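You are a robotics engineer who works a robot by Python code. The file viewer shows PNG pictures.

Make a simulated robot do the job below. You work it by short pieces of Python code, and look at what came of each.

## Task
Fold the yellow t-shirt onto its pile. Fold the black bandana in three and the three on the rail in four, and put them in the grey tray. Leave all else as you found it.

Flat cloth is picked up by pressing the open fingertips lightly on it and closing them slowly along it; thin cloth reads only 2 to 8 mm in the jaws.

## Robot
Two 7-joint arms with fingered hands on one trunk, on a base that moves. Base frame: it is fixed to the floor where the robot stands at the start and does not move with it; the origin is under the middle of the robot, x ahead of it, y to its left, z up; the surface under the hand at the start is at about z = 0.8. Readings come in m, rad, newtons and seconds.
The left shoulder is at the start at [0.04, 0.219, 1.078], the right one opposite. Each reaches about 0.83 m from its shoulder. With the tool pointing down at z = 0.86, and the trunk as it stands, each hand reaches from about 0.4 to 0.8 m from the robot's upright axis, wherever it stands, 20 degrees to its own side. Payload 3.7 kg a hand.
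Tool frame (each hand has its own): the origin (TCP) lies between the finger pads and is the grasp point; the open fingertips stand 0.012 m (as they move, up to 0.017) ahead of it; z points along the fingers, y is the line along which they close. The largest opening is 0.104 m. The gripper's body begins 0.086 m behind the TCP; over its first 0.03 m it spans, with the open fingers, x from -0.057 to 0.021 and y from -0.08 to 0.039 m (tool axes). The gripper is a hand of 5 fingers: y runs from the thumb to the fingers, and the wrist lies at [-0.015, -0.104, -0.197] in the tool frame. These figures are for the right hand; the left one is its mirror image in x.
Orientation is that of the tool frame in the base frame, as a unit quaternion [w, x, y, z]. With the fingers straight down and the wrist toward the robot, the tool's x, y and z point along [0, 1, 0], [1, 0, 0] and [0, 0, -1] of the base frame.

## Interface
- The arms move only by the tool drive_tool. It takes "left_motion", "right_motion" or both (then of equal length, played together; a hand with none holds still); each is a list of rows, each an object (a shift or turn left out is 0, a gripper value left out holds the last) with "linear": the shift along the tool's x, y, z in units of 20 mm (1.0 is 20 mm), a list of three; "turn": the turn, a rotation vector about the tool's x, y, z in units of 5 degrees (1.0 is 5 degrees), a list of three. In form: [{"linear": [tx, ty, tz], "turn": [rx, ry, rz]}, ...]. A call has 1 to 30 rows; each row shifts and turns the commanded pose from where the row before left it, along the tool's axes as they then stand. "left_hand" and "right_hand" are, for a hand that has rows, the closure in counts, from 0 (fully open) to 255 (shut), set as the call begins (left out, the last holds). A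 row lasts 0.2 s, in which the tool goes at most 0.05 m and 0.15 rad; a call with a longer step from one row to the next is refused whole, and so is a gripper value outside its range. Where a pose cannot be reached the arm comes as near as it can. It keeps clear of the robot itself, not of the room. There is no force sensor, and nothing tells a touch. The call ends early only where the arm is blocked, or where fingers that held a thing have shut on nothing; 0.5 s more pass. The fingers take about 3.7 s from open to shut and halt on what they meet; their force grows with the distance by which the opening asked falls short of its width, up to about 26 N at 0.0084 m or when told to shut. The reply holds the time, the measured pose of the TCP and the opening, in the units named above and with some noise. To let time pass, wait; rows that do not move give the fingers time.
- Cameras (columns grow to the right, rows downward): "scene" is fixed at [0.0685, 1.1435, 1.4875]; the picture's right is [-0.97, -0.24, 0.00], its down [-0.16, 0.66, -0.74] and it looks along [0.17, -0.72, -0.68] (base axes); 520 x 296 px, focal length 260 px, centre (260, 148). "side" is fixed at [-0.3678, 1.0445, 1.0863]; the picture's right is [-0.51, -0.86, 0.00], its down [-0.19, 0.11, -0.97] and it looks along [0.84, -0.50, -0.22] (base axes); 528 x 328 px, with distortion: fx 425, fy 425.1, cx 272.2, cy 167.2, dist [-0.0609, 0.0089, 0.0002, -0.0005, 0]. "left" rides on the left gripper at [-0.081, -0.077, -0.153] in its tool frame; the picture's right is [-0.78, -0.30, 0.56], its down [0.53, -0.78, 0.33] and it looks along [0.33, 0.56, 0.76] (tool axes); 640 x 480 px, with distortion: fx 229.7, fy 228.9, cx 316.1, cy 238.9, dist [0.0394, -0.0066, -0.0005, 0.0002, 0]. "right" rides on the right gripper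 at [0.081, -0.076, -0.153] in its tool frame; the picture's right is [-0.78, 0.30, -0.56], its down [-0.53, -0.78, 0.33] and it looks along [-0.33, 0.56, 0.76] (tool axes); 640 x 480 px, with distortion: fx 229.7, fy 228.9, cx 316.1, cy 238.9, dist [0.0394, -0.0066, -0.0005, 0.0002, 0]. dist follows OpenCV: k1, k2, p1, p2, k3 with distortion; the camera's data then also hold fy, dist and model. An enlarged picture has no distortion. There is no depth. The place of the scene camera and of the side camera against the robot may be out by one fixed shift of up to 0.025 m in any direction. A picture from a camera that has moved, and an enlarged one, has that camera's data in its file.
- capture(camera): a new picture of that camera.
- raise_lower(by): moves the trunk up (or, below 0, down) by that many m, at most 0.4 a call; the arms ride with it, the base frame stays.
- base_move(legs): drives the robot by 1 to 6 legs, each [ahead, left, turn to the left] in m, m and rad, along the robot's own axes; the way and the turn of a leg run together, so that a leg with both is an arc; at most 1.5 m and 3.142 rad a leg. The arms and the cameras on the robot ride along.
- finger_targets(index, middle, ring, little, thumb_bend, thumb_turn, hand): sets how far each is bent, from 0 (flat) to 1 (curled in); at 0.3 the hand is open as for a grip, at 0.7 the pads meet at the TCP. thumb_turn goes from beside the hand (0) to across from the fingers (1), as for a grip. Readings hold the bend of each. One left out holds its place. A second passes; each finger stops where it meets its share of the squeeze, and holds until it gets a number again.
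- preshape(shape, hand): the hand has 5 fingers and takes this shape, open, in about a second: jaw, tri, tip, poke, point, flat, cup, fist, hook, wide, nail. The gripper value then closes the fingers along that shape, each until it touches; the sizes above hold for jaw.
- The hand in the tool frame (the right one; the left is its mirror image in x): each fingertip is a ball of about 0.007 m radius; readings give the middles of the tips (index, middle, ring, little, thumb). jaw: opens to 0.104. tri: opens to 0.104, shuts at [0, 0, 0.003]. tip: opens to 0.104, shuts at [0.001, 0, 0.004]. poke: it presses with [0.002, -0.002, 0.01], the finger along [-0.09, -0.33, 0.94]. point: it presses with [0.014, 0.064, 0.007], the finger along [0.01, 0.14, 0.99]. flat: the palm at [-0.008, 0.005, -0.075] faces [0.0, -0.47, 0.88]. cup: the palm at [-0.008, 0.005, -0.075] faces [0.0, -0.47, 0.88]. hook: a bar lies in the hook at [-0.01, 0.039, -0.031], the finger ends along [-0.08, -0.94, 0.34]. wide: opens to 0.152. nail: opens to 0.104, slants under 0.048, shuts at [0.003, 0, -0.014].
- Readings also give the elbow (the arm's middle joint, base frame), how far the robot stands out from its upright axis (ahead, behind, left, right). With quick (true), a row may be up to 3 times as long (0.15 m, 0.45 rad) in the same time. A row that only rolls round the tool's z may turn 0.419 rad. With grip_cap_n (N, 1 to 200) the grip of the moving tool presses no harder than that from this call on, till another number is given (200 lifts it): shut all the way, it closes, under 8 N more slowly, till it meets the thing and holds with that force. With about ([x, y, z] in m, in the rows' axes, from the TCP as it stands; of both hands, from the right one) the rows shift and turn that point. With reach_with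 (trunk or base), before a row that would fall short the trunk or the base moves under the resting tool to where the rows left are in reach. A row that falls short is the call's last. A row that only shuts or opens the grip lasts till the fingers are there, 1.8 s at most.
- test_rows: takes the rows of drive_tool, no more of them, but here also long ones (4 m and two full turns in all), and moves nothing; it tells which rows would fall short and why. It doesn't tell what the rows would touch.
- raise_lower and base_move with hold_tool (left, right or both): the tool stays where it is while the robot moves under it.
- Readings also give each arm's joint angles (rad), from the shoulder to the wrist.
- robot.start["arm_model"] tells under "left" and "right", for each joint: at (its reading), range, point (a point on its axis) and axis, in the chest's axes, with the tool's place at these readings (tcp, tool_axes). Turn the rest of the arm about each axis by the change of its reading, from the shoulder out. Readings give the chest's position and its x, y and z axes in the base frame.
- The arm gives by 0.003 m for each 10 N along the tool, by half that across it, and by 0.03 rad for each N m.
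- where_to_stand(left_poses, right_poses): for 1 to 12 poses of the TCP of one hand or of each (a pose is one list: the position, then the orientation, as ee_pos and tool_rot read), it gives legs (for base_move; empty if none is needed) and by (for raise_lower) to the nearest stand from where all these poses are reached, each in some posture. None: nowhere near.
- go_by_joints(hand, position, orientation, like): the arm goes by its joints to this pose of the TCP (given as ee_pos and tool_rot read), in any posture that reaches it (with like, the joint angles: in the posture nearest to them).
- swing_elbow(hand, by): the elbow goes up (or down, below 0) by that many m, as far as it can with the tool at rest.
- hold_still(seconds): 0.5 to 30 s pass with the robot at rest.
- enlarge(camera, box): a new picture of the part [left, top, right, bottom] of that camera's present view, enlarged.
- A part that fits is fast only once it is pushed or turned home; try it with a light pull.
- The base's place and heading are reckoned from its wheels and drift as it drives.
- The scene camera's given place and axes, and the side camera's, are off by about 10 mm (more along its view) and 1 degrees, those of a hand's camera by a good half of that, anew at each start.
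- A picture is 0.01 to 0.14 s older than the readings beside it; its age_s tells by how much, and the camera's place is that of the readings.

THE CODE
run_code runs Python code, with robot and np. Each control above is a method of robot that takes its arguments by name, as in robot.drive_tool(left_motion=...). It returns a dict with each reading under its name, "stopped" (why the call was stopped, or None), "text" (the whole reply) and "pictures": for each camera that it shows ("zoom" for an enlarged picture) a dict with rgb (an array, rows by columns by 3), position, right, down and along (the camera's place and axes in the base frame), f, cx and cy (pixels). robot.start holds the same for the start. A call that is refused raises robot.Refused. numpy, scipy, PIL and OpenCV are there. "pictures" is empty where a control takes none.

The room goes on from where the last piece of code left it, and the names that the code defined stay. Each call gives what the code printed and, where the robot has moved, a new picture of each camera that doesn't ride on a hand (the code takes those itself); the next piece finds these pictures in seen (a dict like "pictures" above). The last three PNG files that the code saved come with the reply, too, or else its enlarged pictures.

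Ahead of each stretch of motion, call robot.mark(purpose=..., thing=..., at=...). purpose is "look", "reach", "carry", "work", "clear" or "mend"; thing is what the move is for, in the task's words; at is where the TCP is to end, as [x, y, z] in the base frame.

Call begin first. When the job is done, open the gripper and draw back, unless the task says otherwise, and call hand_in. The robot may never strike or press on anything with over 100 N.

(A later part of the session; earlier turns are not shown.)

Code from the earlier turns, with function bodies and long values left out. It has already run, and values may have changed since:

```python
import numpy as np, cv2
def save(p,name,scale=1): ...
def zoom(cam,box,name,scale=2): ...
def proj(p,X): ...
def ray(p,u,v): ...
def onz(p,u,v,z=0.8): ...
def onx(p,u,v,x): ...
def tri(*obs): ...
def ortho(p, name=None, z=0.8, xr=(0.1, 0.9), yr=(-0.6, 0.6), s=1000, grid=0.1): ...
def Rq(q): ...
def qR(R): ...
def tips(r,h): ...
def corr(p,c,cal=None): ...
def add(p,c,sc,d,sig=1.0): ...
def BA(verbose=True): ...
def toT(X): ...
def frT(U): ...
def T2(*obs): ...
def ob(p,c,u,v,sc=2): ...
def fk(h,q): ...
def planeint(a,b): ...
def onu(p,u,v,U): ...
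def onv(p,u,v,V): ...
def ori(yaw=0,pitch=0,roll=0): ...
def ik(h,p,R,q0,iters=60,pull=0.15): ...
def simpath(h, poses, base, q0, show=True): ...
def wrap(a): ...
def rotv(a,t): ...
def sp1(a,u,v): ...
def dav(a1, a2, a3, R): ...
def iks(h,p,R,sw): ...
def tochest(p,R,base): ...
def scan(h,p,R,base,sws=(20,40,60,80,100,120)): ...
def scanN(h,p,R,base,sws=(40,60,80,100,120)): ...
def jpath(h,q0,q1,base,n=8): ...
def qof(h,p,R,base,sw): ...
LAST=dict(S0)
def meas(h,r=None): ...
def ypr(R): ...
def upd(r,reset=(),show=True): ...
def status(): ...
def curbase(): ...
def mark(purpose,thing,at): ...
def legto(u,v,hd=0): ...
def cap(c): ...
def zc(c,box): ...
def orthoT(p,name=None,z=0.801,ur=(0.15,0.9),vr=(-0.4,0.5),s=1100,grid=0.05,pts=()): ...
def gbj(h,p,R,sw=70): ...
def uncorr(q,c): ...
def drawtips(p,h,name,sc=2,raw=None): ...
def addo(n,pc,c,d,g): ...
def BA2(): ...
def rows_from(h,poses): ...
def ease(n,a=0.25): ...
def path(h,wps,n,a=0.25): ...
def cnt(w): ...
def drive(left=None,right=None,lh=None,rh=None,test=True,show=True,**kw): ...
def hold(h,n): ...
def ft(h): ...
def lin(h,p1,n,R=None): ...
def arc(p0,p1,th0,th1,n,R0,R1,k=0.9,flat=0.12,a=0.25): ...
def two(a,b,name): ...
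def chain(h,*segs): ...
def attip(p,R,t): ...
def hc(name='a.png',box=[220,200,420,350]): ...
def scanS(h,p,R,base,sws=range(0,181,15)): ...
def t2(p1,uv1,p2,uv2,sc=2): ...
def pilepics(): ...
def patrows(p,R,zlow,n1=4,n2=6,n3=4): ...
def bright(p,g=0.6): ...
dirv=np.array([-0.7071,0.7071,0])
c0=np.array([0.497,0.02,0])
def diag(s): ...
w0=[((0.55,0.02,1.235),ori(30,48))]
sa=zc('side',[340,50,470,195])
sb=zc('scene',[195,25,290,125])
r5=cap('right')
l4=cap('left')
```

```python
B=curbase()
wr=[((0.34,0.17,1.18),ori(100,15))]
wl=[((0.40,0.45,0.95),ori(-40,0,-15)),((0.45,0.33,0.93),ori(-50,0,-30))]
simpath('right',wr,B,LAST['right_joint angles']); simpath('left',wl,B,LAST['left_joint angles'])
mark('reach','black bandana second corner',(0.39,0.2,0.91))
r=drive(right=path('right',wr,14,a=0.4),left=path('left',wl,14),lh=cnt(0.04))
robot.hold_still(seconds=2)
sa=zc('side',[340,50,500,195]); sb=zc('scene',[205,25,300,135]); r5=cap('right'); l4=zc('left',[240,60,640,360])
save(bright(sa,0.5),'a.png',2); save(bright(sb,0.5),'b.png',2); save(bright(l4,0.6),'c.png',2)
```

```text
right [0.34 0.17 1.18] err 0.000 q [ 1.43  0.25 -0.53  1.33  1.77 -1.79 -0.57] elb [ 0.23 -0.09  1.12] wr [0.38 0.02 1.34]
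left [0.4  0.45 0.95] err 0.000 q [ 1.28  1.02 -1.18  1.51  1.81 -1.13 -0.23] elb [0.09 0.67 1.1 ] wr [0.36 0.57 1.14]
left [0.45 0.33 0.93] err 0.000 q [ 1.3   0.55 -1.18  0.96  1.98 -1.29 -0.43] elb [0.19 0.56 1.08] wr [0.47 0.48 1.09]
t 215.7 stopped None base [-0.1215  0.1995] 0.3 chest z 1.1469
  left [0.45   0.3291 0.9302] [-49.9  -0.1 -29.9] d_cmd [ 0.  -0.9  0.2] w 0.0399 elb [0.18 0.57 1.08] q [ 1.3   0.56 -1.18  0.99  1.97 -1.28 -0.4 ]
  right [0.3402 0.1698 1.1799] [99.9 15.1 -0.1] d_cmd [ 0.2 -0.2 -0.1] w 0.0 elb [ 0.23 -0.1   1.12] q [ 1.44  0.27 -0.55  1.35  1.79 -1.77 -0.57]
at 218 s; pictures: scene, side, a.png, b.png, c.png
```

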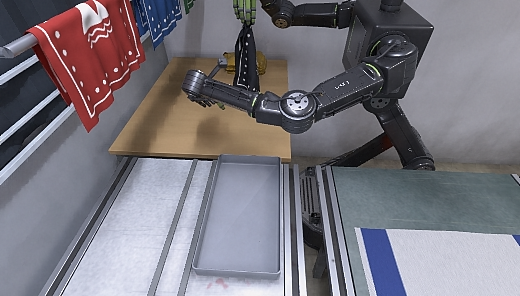

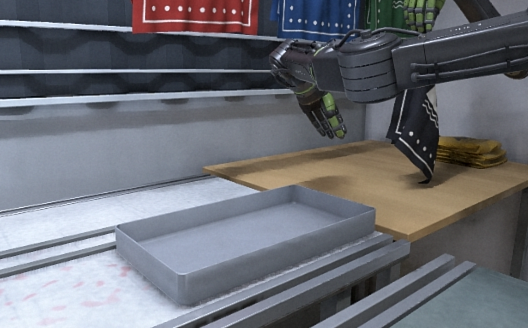

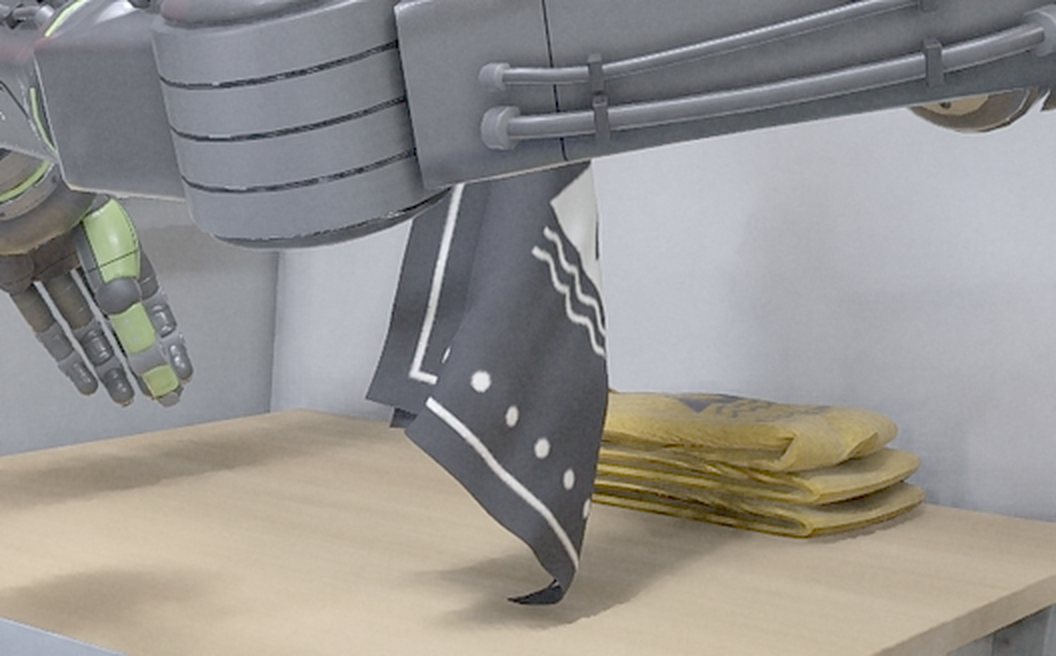

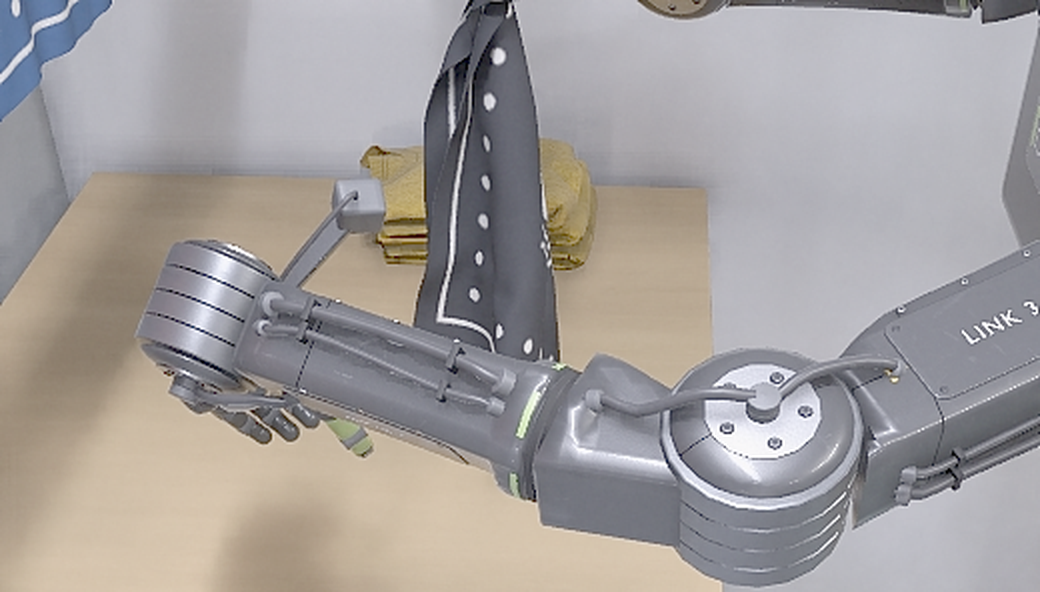

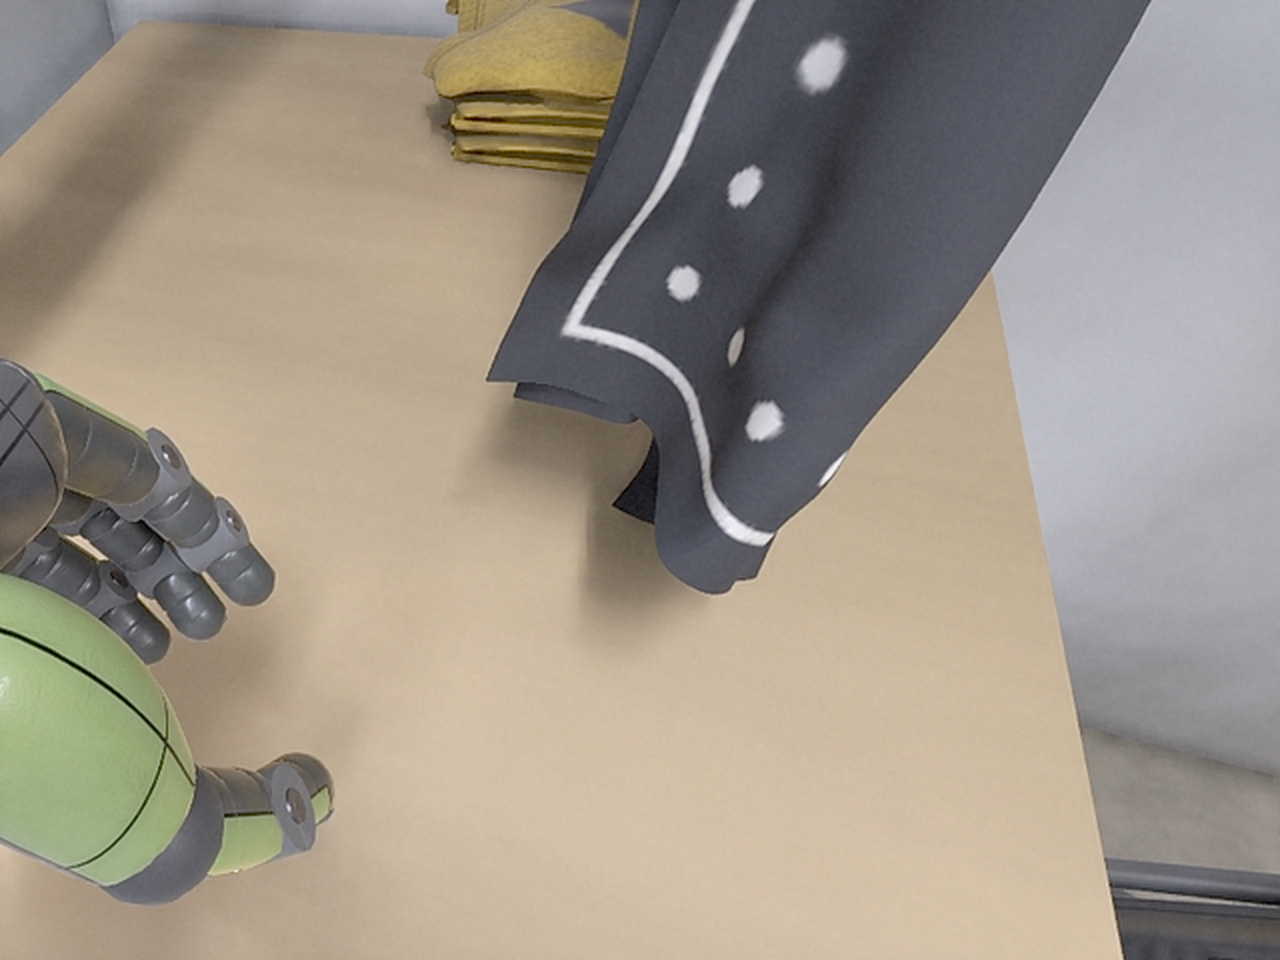

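```python
print('B',t2(sa,(366,398),l4,(486,379)))
print('Bw',t2(sa,(412,376),l4,(567,328)),t2(sb,(437,317),l4,(567,328)),t2(sa,(412,376),sb,(437,317)))
print('D',t2(sa,(390,426),l4,(514,396)))
print('dots',t2(sb,(475,295),l4,(684,283)),t2(sb,(479,258),l4,(745,186)),t2(sb,(483,221),l4,(821,64)))
print('dot bulge',t2(sa,(481,381),l4,(764,421)),'white',t2(sa,(429,402),l4,(730,525)))
print('thumb',t2(sa,(167,392),l4,(300,785)),ft('left')[4])
```

```text
B (array([0.4246, 0.1906, 0.9134]), [0.003, 0.003])
Bw (array([0.4051, 0.1755, 0.9269]), [0.0022, 0.0022]) (array([0.4046, 0.2043, 0.9494]), [0.0026, 0.0026]) (array([0.4099, 0.1639, 0.9272]), [0.001, 0.001])
D (array([0.4153, 0.179 , 0.8977]), [0.0026, 0.0026])
dots (array([0.3785, 0.18  , 0.9535]), [0.0031, 0.0031]) (array([0.3745, 0.1724, 0.9787]), [0.0034, 0.0034]) (array([0.3703, 0.1649, 1.0041]), [0.0033, 0.0033])
dot bulge (array([0.3464, 0.2038, 0.9323]), [0.004, 0.004]) white (array([0.3514, 0.2404, 0.9258]), [0.0019, 0.0019])
thumb (array([0.4315, 0.349 , 0.9328]), [0.0002, 0.0002]) [0.4312 0.3502 0.9277]
at 218 s; pictures: none, as the robot has not moved
```

```python
upd(robot.preshape(shape='tip',hand='left'),show=False)
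Rb=ori(-65,0,-30)
wl=[((0.462,0.25,0.925),ori(-60,0,-30)),((0.455,0.205,0.92),Rb)]
simpath('left',wl,curbase(),LAST['left_joint angles'])
r=drive(left=path('left',wl,14),lh=cnt(0.028))
l5=zc('left',[280,200,460,335]); sa=zc('side',[350,100,430,160]); sb=zc('scene',[215,60,265,105])
drawtips(bright(l5,0.6),'left','c.png'); save(bright(sa,0.5),'a.png',2); save(bright(sb,0.5),'b.png',2)
```

```text
left [0.462 0.25  0.925] err 0.000 q [ 1.36  0.25 -1.2   0.63  1.98 -1.39 -0.6 ] elb [0.22 0.47 1.09] wr [0.51 0.4  1.09]
left [0.455 0.205 0.92 ] err 0.000 q [ 1.38  0.1  -1.21  0.49  1.98 -1.42 -0.68] elb [0.23 0.43 1.09] wr [0.51 0.35 1.08]
t 223.1 stopped None base [-0.1215  0.1995] 0.3 chest z 1.147
  left [0.4544 0.2046 0.9203] [-65.1   0.1 -29.8] d_cmd [-0.6 -0.4  0.3] w 0.0238 elb [0.23 0.44 1.09] q [ 1.37  0.12 -1.16  0.54  1.93 -1.42 -0.65]
  right [0.3405 0.1689 1.1798] [99.9 15.3 -0.1] d_cmd [ 0.5 -1.1 -0.2] w 0.0 elb [ 0.23 -0.1   1.12] q [ 1.44  0.27 -0.55  1.35  1.79 -1.77 -0.57]
at 223 s; pictures: scene, side, c.png, a.png, b.png
```

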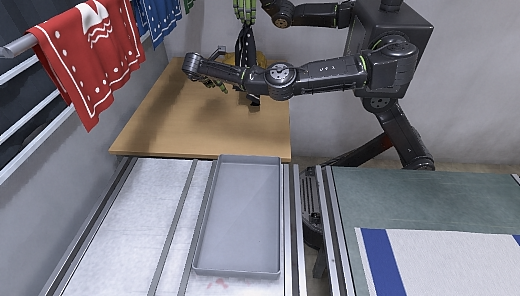

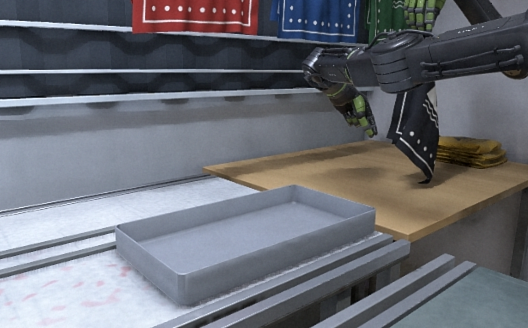

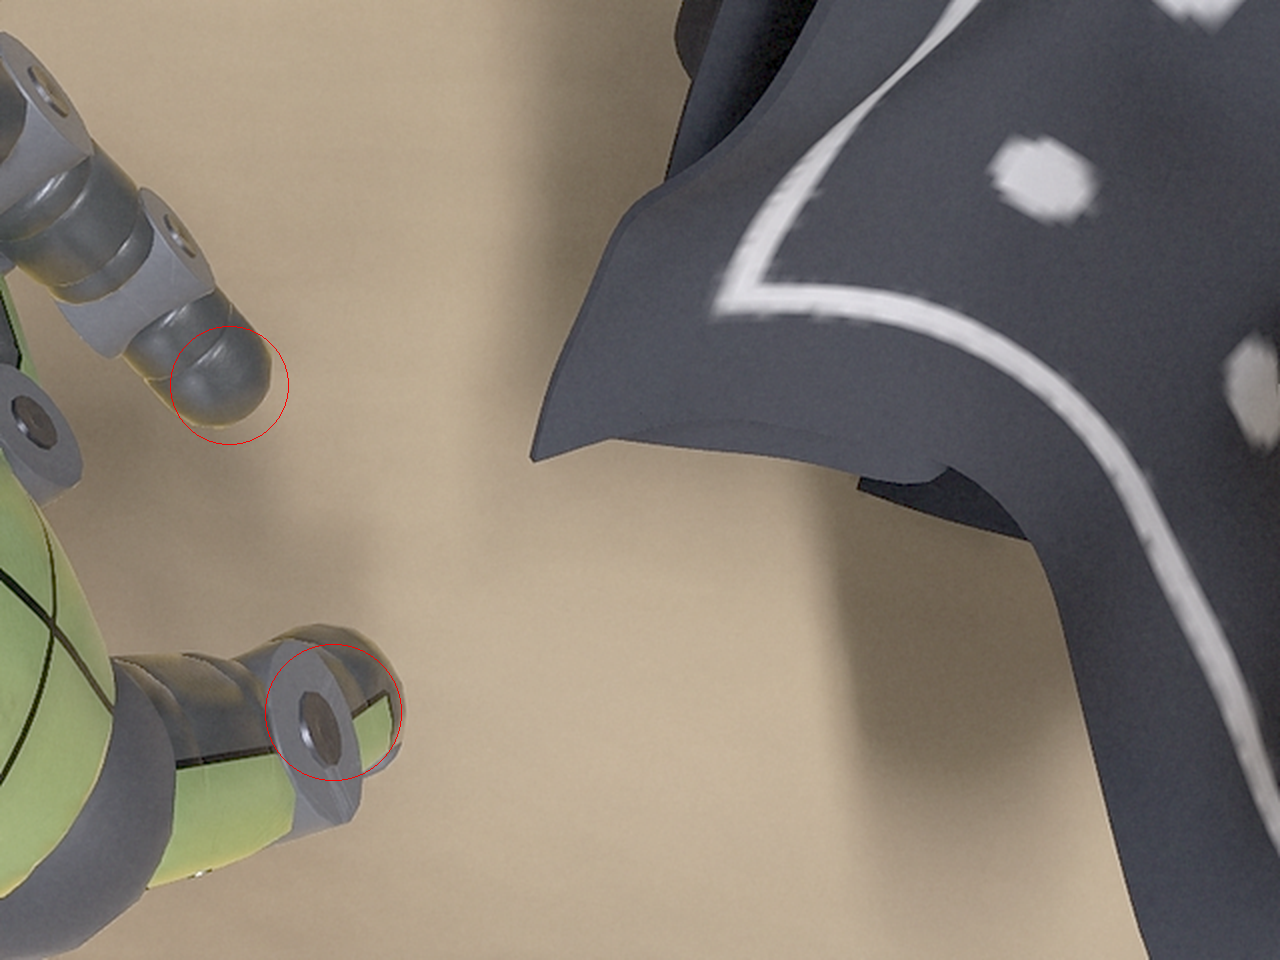

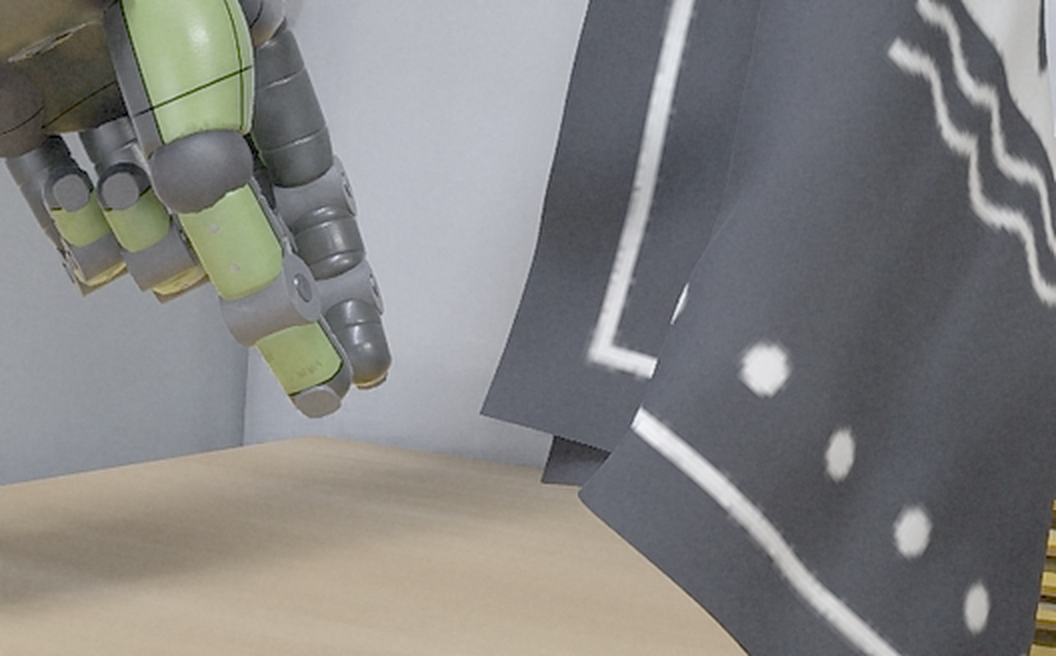

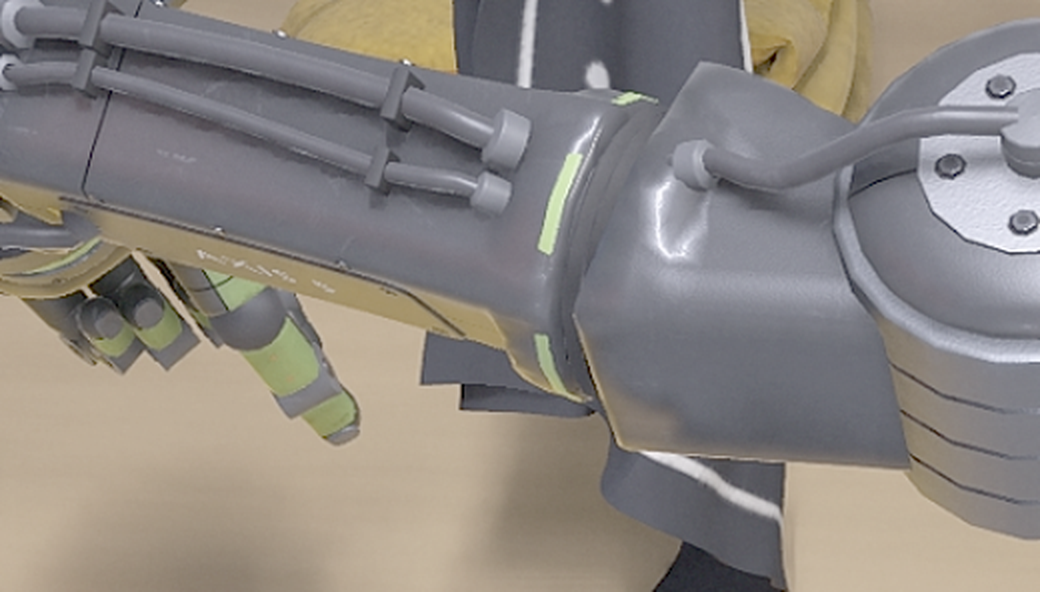

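```python
def t3(*o): return T2(*[(p,uv[0]/2,uv[1]/2) for p,uv in o])
print('thumb',t3((sa,(316,383)),(l5,(338,700))),t3((sa,(316,383)),(sb,(338,416))),ft('left')[4])
print('index',t3((sa,(366,366)),(l5,(220,378))),ft('left')[0])
print('B',t3((sa,(482,413)),(l5,(533,460))),t3((sa,(482,413)),(sb,(419,384))),t3((l5,(533,460)),(l4,(486,379))))
print('Bw',t3((sa,(598,355)),(l5,(735,300))),t3((l5,(735,300)),(l4,(569,326))))
print('D',t3((sa,(541,482)),(l5,(612,438))),t3((sa,(541,482)),(sb,(458,409))))
print('dot',t3((l5,(1043,180)),(l4,(684,283))))
```

```text
thumb (array([0.4428, 0.2234, 0.9219]), [0.0003, 0.0003]) (array([0.447 , 0.2161, 0.9213]), [0.0008, 0.0008]) [0.4438 0.2236 0.9181]
index (array([0.4594, 0.185 , 0.9201]), [0.0022, 0.0022]) [0.4607 0.1848 0.9153]
B (array([0.4234, 0.1891, 0.9136]), [0.0019, 0.0019]) (array([0.4276, 0.1801, 0.9126]), [0.0002, 0.0002]) (array([0.4259, 0.1884, 0.9088]), [0.0011, 0.0011])
Bw (array([0.403 , 0.175 , 0.9278]), [0.0017, 0.0017]) (array([0.405 , 0.1757, 0.9262]), [0.001, 0.001])
D (array([0.4139, 0.1773, 0.8976]), [0.0014, 0.0014]) (array([0.4182, 0.1682, 0.8966]), [0.0001, 0.0001])
dot (array([0.3776, 0.1713, 0.9448]), [0.0009, 0.0009])
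at 223 s; pictures: none, as the robot has not moved
```

```python
Rb=ori(-60,0,-30)
r=drive(left=path('left',[((0.435,0.201,0.92),Rb),((0.412,0.188,0.92),Rb)],6))
a=zc('left',[280,200,460,335])
r=drive(left=hold('left',5),lh=255); print(LAST['left_fingertips'])
b=zc('left',[280,200,460,335]); two(bright(a),bright(b),'a.png'); save(bright(zc('side',[350,100,430,160]),0.5),'b.png',2)
```

```text
t 225.2 stopped None base [-0.1215  0.1995] 0.3 chest z 1.1461
  left [0.4122 0.1879 0.9201] [-60.1  -0.1 -30.1] d_cmd [ 0.2 -0.1  0.1] w 0.0238 elb [0.21 0.5  1.07] q [ 1.3   0.32 -1.23  1.05  1.91 -1.21 -0.31]
  right [0.3404 0.169  1.1798] [99.9 15.3 -0.1] d_cmd [ 0.4 -1.  -0.2] w 0.0 elb [ 0.23 -0.1   1.12] q [ 1.44  0.27 -0.55  1.34  1.79 -1.77 -0.57]
t 227.3 stopped None base [-0.1215  0.1995] 0.3 chest z 1.1461
  left [0.4122 0.1877 0.9204] [-60.3  -0.  -30. ] d_cmd [ 0.2 -0.3  0.4] w 0.0 elb [0.21 0.5  1.07] q [ 1.3   0.32 -1.23  1.05  1.91 -1.21 -0.31]
  right [0.3405 0.169  1.1798] [99.9 15.3 -0.1] d_cmd [ 0.5 -1.  -0.2] w 0.0 elb [ 0.23 -0.1   1.12] q [ 1.44  0.27 -0.55  1.34  1.79 -1.77 -0.57]
[[-0.0019, 0.0027, 0.0039], [0.0088, -0.0038, -0.0542], [0.025, -0.0066, -0.0611], [0.0355, -0.0081, -0.0669], [0.0003, -0.0064, 0.0023]]
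at 228 s; pictures: scene, side, a.png, b.png
```

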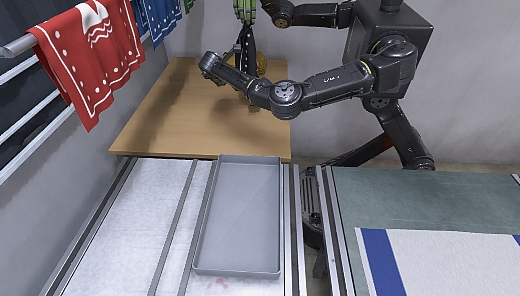

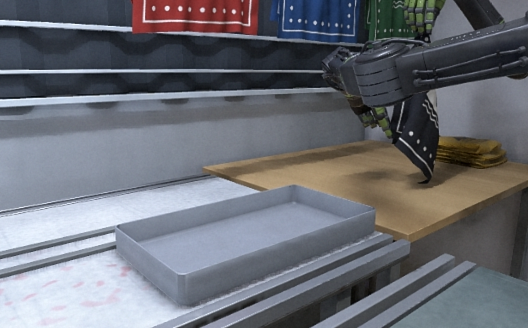

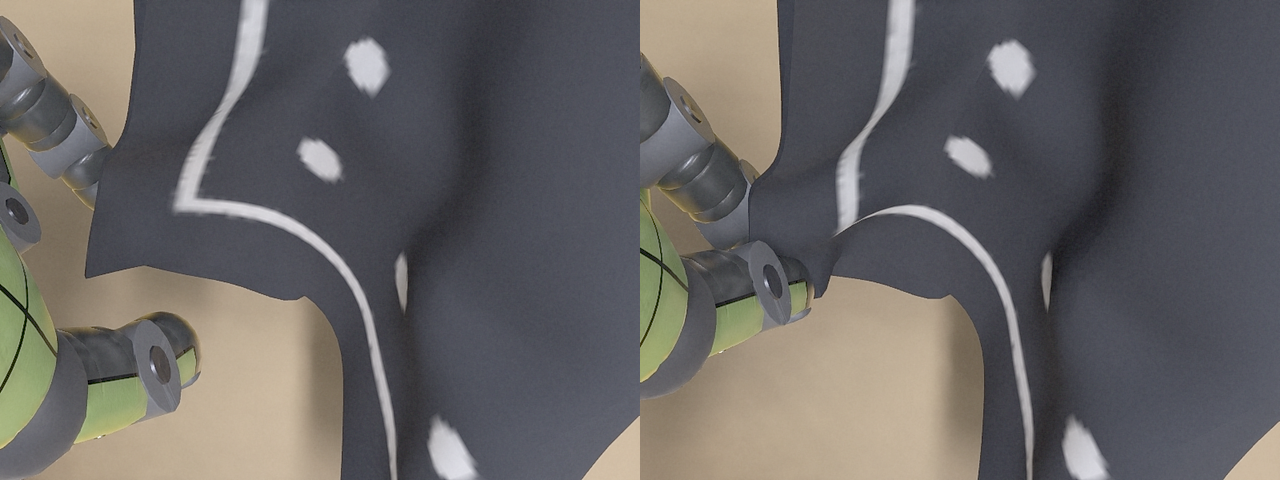

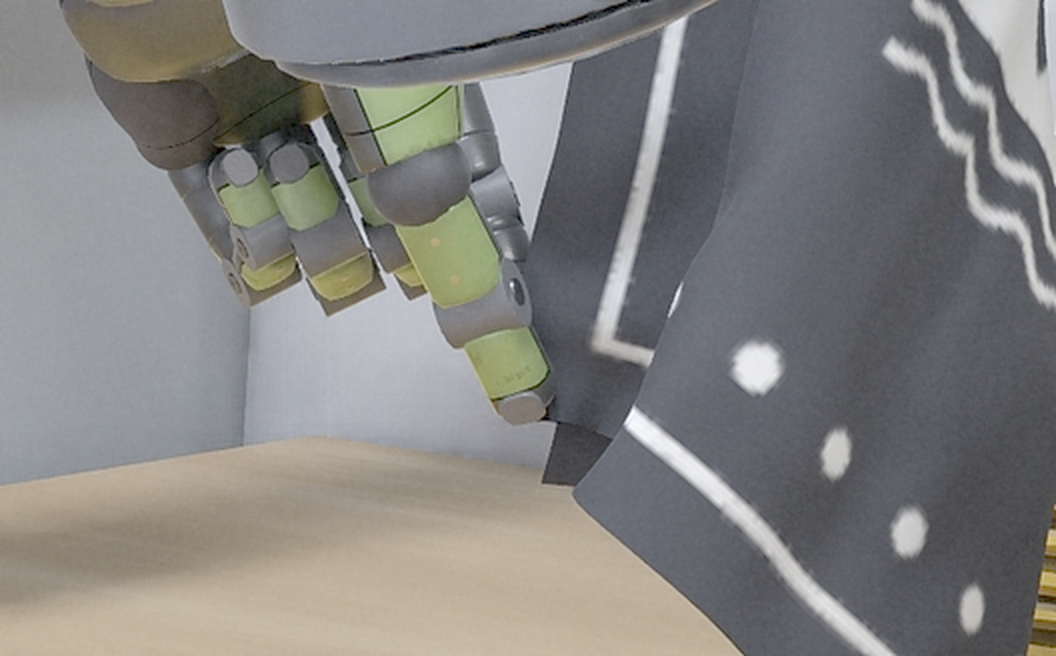

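```python
B=curbase()
wl=[((0.43,0.29,1.0),ori(-35,10,-10)),((0.43,0.325,1.09),ori(-15,20,5)),((0.42,0.325,1.16),ori(-10,25,15))]
wr=[((0.37,0.13,1.185),ori(80,18,0)),((0.40,0.085,1.18),ori(55,22,10)),((0.42,0.065,1.168),ori(35,25,20))]
simpath('right',wr,B,LAST['right_joint angles']); simpath('left',wl,B,LAST['left_joint angles'])
Lp,Rp=path('left',wl,20,a=0.35),path('right',wr,20,a=0.35)
print(np.round([np.linalg.norm(a[0]-b[0]+[0,0,0.011]) for a,b in zip(Lp,Rp)],3))
```

```text
right [0.37  0.13  1.185] err 0.000 q [ 1.42  0.46 -0.6   1.48  1.72 -1.57 -0.37] elb [ 0.21 -0.16  1.12] wr [ 0.36 -0.03  1.34]
right [0.4   0.085 1.18 ] err 0.000 q [ 1.35  0.62 -0.58  1.57  1.63 -1.41 -0.07] elb [ 0.18 -0.2   1.1 ] wr [ 0.34 -0.08  1.32]
right [0.42  0.065 1.168] err 0.000 q [ 1.23  0.71 -0.55  1.68  1.5  -1.25  0.22] elb [ 0.16 -0.22  1.08] wr [ 0.33 -0.1   1.29]
left [0.43 0.29 1.  ] err 0.000 q [ 1.44  0.79 -1.32  1.72  1.4  -0.91  0.37] elb [0.15 0.62 1.12] wr [0.35 0.41 1.17]
left [0.43  0.325 1.09 ] err 0.000 q [ 1.65  0.8  -1.35  1.99  0.88 -1.27  0.97] elb [0.15 0.63 1.17] wr [0.27 0.37 1.24]
left [0.42  0.325 1.16 ] err 0.000 q [ 1.83  0.67 -1.38  2.    0.82 -1.56  1.04] elb [0.17 0.59 1.22] wr [0.24 0.32 1.29]
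[0.258 0.256 0.253 0.251 0.25  0.249 0.249 0.25  0.251 0.253 0.256 0.259
 0.261 0.261 0.259 0.258 0.258 0.258 0.259 0.26 ]
at 228 s; pictures: none, as the robot has not moved
```

```python
mark('work','black bandana',(0.42,0.325,1.16))
r=drive(left=Lp,right=Rp)
robot.hold_still(seconds=2)
sa=zc('side',[280,0,500,195]); sb=zc('scene',[170,0,300,135]); r5=cap('right'); l4=cap('left')
save(bright(sa,0.5),'a.png',2); save(bright(sb,0.5),'b.png',2); two(bright(l4),bright(r5),'c.png')
```

```text
t 232.1 stopped None base [-0.1215  0.1995] 0.3 chest z 1.1453
  left [0.4187 0.3231 1.1614] [-10.1  25.1  15. ] d_cmd [-1.3 -1.9  1.4] w 0.0 elb [0.17 0.59 1.22] q [ 1.82  0.66 -1.35  2.    0.82 -1.58  1.03]
  right [0.4192 0.064  1.1684] [35.2 25.4 20. ] d_cmd [-0.8 -1.   0.4] w 0.0 elb [ 0.17 -0.2   1.06] q [ 1.17  0.62 -0.4   1.68  1.41 -1.36  0.19]
at 234 s; pictures: scene, side, a.png, b.png, c.png
```

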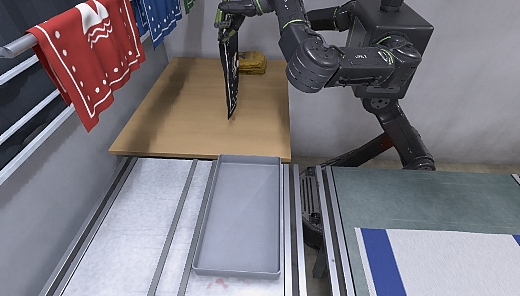

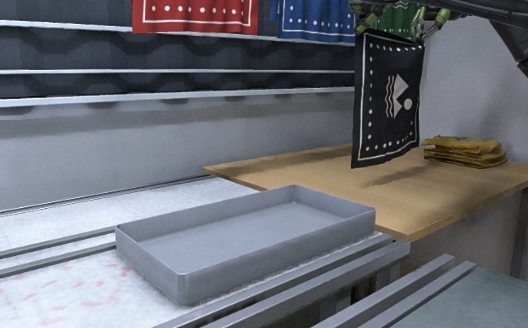

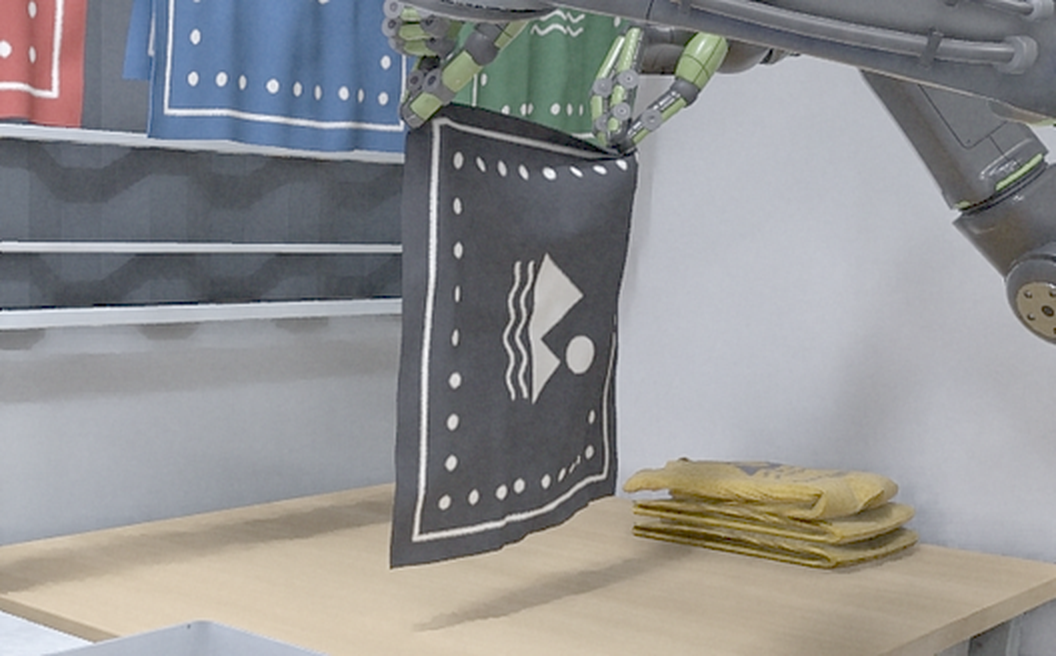

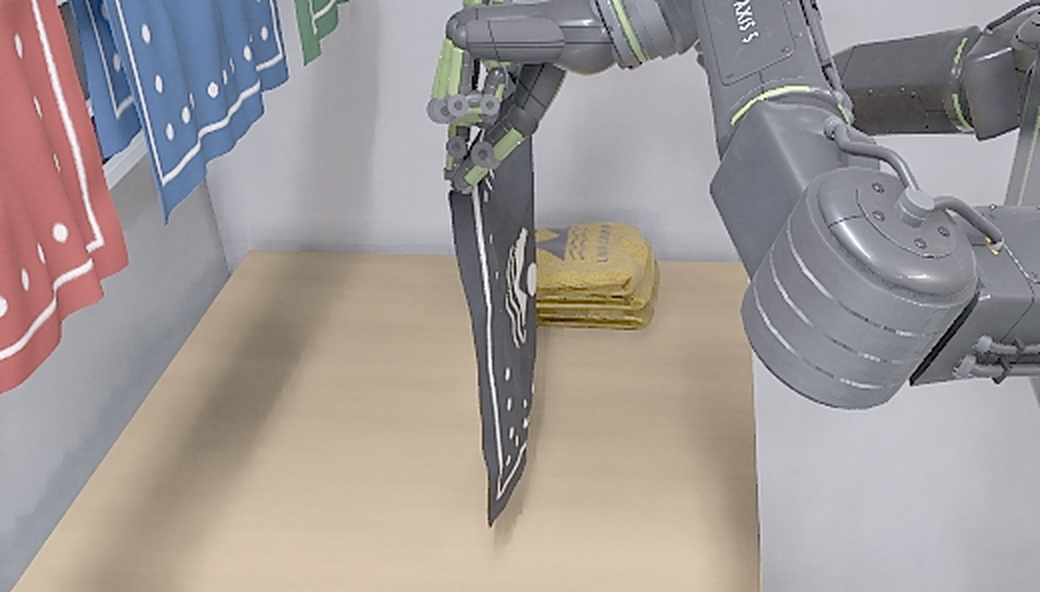

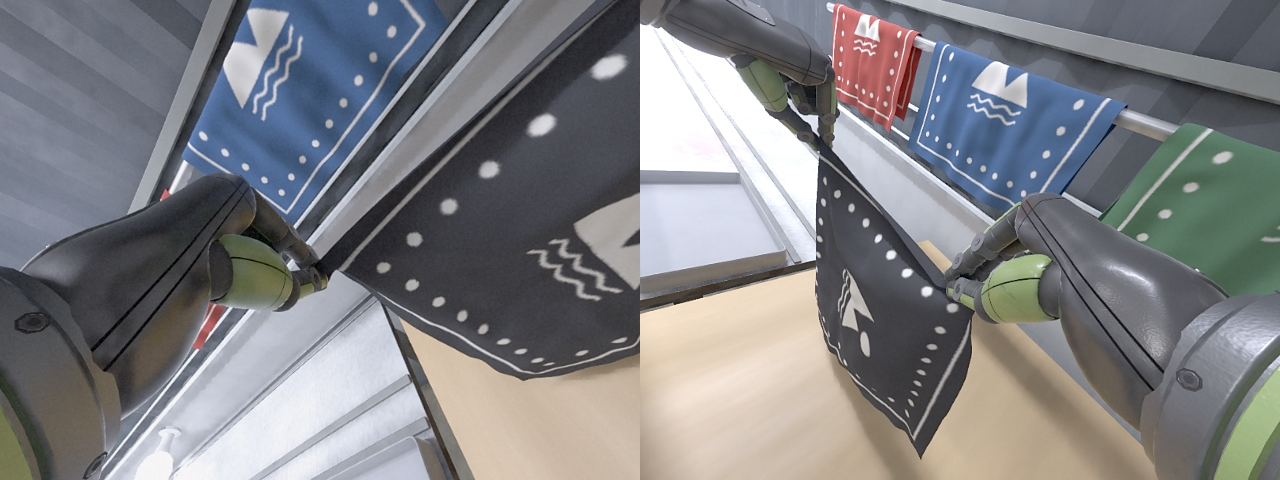

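```python
print('C',t3((sa,(391,568)),(sb,(491,526))))
print('D',T2((sa,614/2,494/2),(r5,280,459)))
print('Cw',t3((sa,(415,540)),(sb,(499,497))),'Bw',t3((sa,(438,122)),(sb,(473,190))))
print(ft('left')[[0,4]],ft('right')[[0,1,4]])
a=zc('side',[385,10,445,70]); b=zc('right',[250,230,380,350]); two(bright(a,0.5),bright(b,0.5),'a.png')
```

```text
C (array([0.4293, 0.3089, 0.8522]), [0.0007, 0.0007])
D (array([0.4409, 0.0019, 0.8696]), [0.0011, 0.0011])
Cw (array([0.4233, 0.2911, 0.8712]), [0.0007, 0.0007]) Bw (array([0.4151, 0.3059, 1.1534]), [0.0038, 0.0038])
[[0.4224 0.3218 1.1587]
 [0.4141 0.3248 1.1567]] [[0.4191 0.0734 1.168 ]
 [0.4297 0.0618 1.1617]
 [0.4163 0.0637 1.1643]]
at 234 s; pictures: a.png
```

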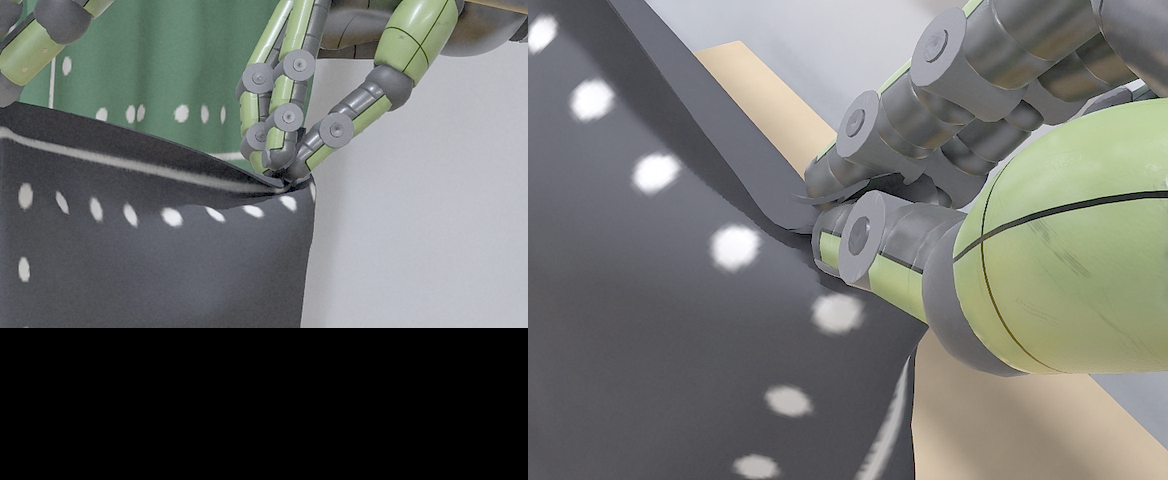

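```python
RLk=ori(-10,25,10); RRk=ori(35,25,15)
ZL0,ZR0=1.109,1.098
def both(u,dz,ur=0): return ((u,0.322,ZL0+dz),RLk),((u+ur,0.066,ZR0+dz),RRk)
mark('work','black bandana',(0.36,0.322,1.0))
W=[both(0.475,0.02)]
r=drive(left=path('left',[w[0] for w in W],8,a=0.45)+[W[0][0]]*3,right=path('right',[w[1] for w in W],8,a=0.45)+[W[0][1]]*3,show=False)
W=[both(0.465,0.0),both(0.44,-0.015),both(0.355,-0.10)]
r=drive(left=path('left',[w[0] for w in W],14),right=path('right',[w[1] for w in W],14))
def look(zs=0.802,ur=(0.25,0.6),vr=(-0.05,0.4)):
    global sa,sb,l4,r5
    sa=zc('side',[310,90,480,205]); sb=zc('scene',[190,50,290,135]); r5=cap('right'); l4=cap('left')
    save(bright(sa,0.6),'a.png',2); save(bright(sb,0.6),'b.png',2)
    two(orthoT(bright(l4,0.7),z=zs-0.003,ur=ur,vr=vr,s=1400),orthoT(bright(r5,0.7),z=zs+0.008,ur=ur,vr=vr,s=1400),'c.png')
look()
```

```text
t 240.1 stopped None base [-0.1215  0.1995] 0.3 chest z 1.1452
  left [0.3542 0.3203 1.0105] [-10.   25.   10.2] d_cmd [-0.8 -1.7  1.5] w 0.0 elb [0.15 0.62 1.13] q [ 1.51  0.78 -1.5   2.36  0.46 -1.58  1.34]
  right [0.3547 0.0652 0.9982] [34.9 25.1 15.2] d_cmd [-0.3 -0.8  0.2] w 0.0 elb [ 0.06 -0.25  0.97] q [ 0.59  0.81 -0.37  2.1   1.22 -1.04  0.2 ]
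at 241 s; pictures: scene, side, a.png, b.png, c.png
```

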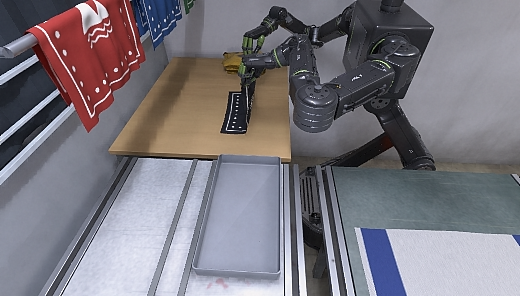

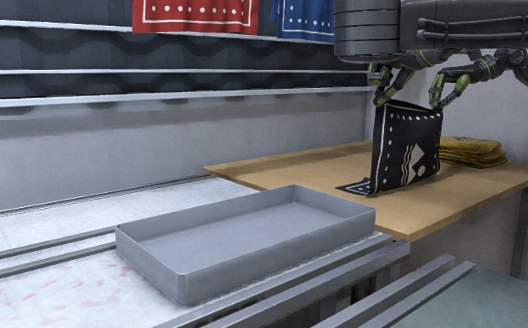

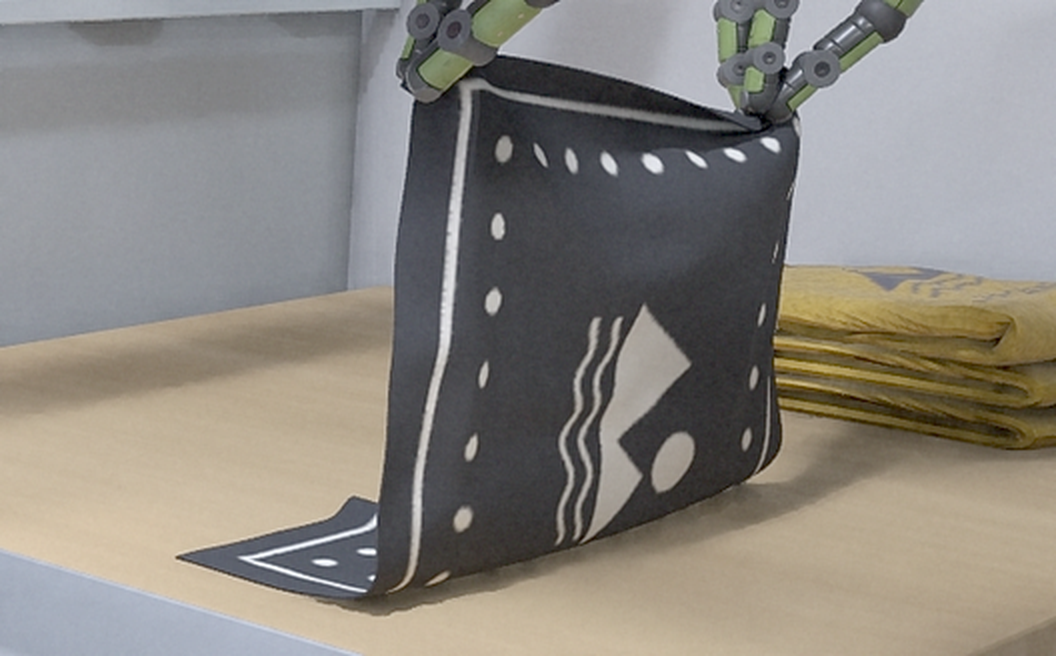

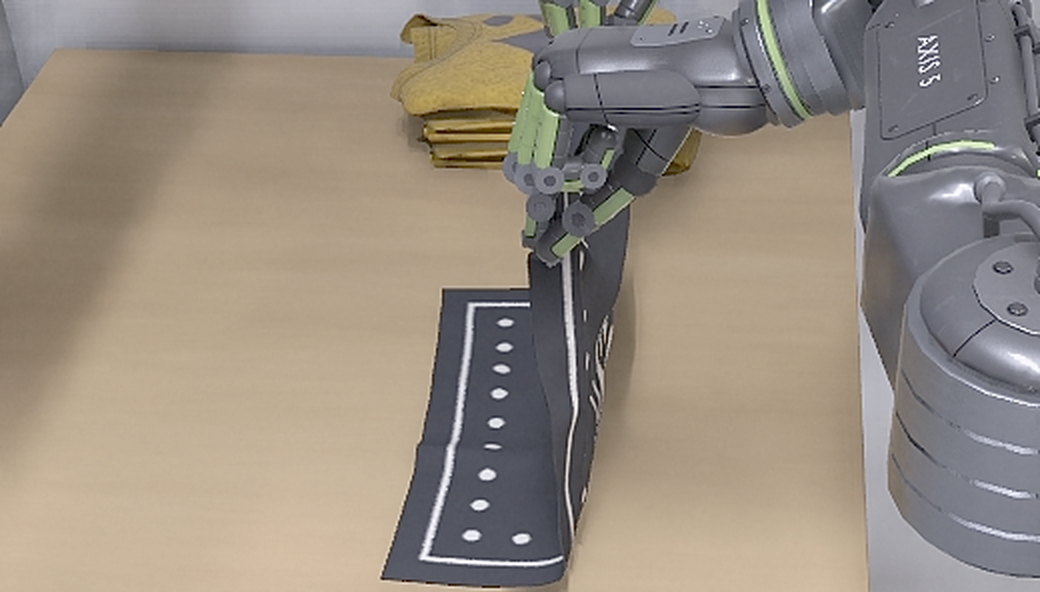

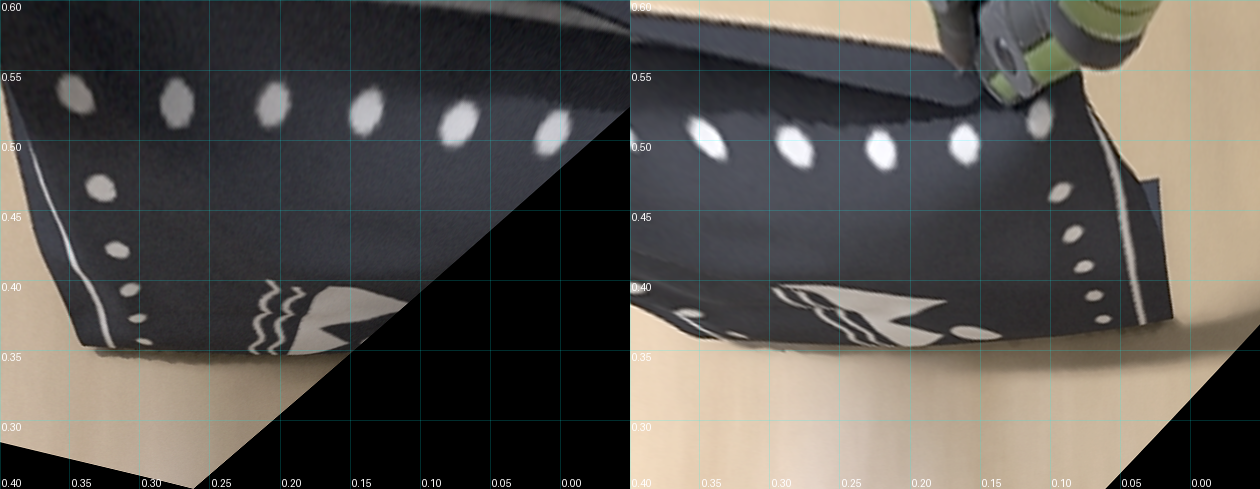

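```python
def SC(u,v,z=0.801,p=None): return toT(onz(p or sb,u/2,v/2,z))
for n,uv in dict(C=(381,578),D=(442,289),Cw=(424,557),Dw=(470,304),d1=(472,536),d2=(521,539),d9=(505,323),mid=(418,445)).items(): print(n,SC(*uv))
print('C',t3((sa,(176,557)),(sb,(381,578))),'bend',t3((sa,(378,590)),(sb,(566,575))))
print('D right cam',toT(onz(r5,*proj(r5,frT([0.473,0.023,0.81])),0.809)))
```

```text
C [0.4636 0.3284 0.801 ]
D [0.476  0.0176 0.801 ]
Cw [0.4421 0.3081 0.801 ]
Dw [0.4539 0.0356 0.801 ]
d1 [0.417  0.2871 0.801 ]
d2 [0.3879 0.2879 0.801 ]
d9 [0.4268 0.0577 0.801 ]
mid [0.4632 0.2    0.801 ]
C (array([0.4638, 0.3283, 0.8005]), [0.0003, 0.0003]) bend (array([0.3568, 0.3309, 0.8112]), [0.0003, 0.0003])
D right cam [0.4738 0.023  0.809 ]
at 241 s; pictures: none, as the robot has not moved
```

```python
W=[both(0.395,-0.118,0.004),both(0.435,-0.158,0.008),both(0.472,-0.203,0.010)]
r=drive(left=path('left',[w[0] for w in W],14),right=path('right',[w[1] for w in W],14))
look()
```

```text
t 243.6 stopped None base [-0.1215  0.1995] 0.3 chest z 1.1468
  left [0.4713 0.3201 0.9078] [-10.1  24.9  10.3] d_cmd [-0.7 -1.9  1.8] w 0.0 elb [0.17 0.6  1.08] q [ 1.33  0.67 -1.6   1.86  0.23 -1.18  1.32]
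  right [0.4821 0.0659 0.8957] [34.6 25.3 15.4] d_cmd [ 0.1 -0.1  0.7] w 0.0 elb [ 0.11 -0.18  0.95] q [ 0.69  0.56 -0.5   1.48  1.31 -0.88 -0.31]
at 244 s; pictures: scene, side, a.png, b.png, c.png
```

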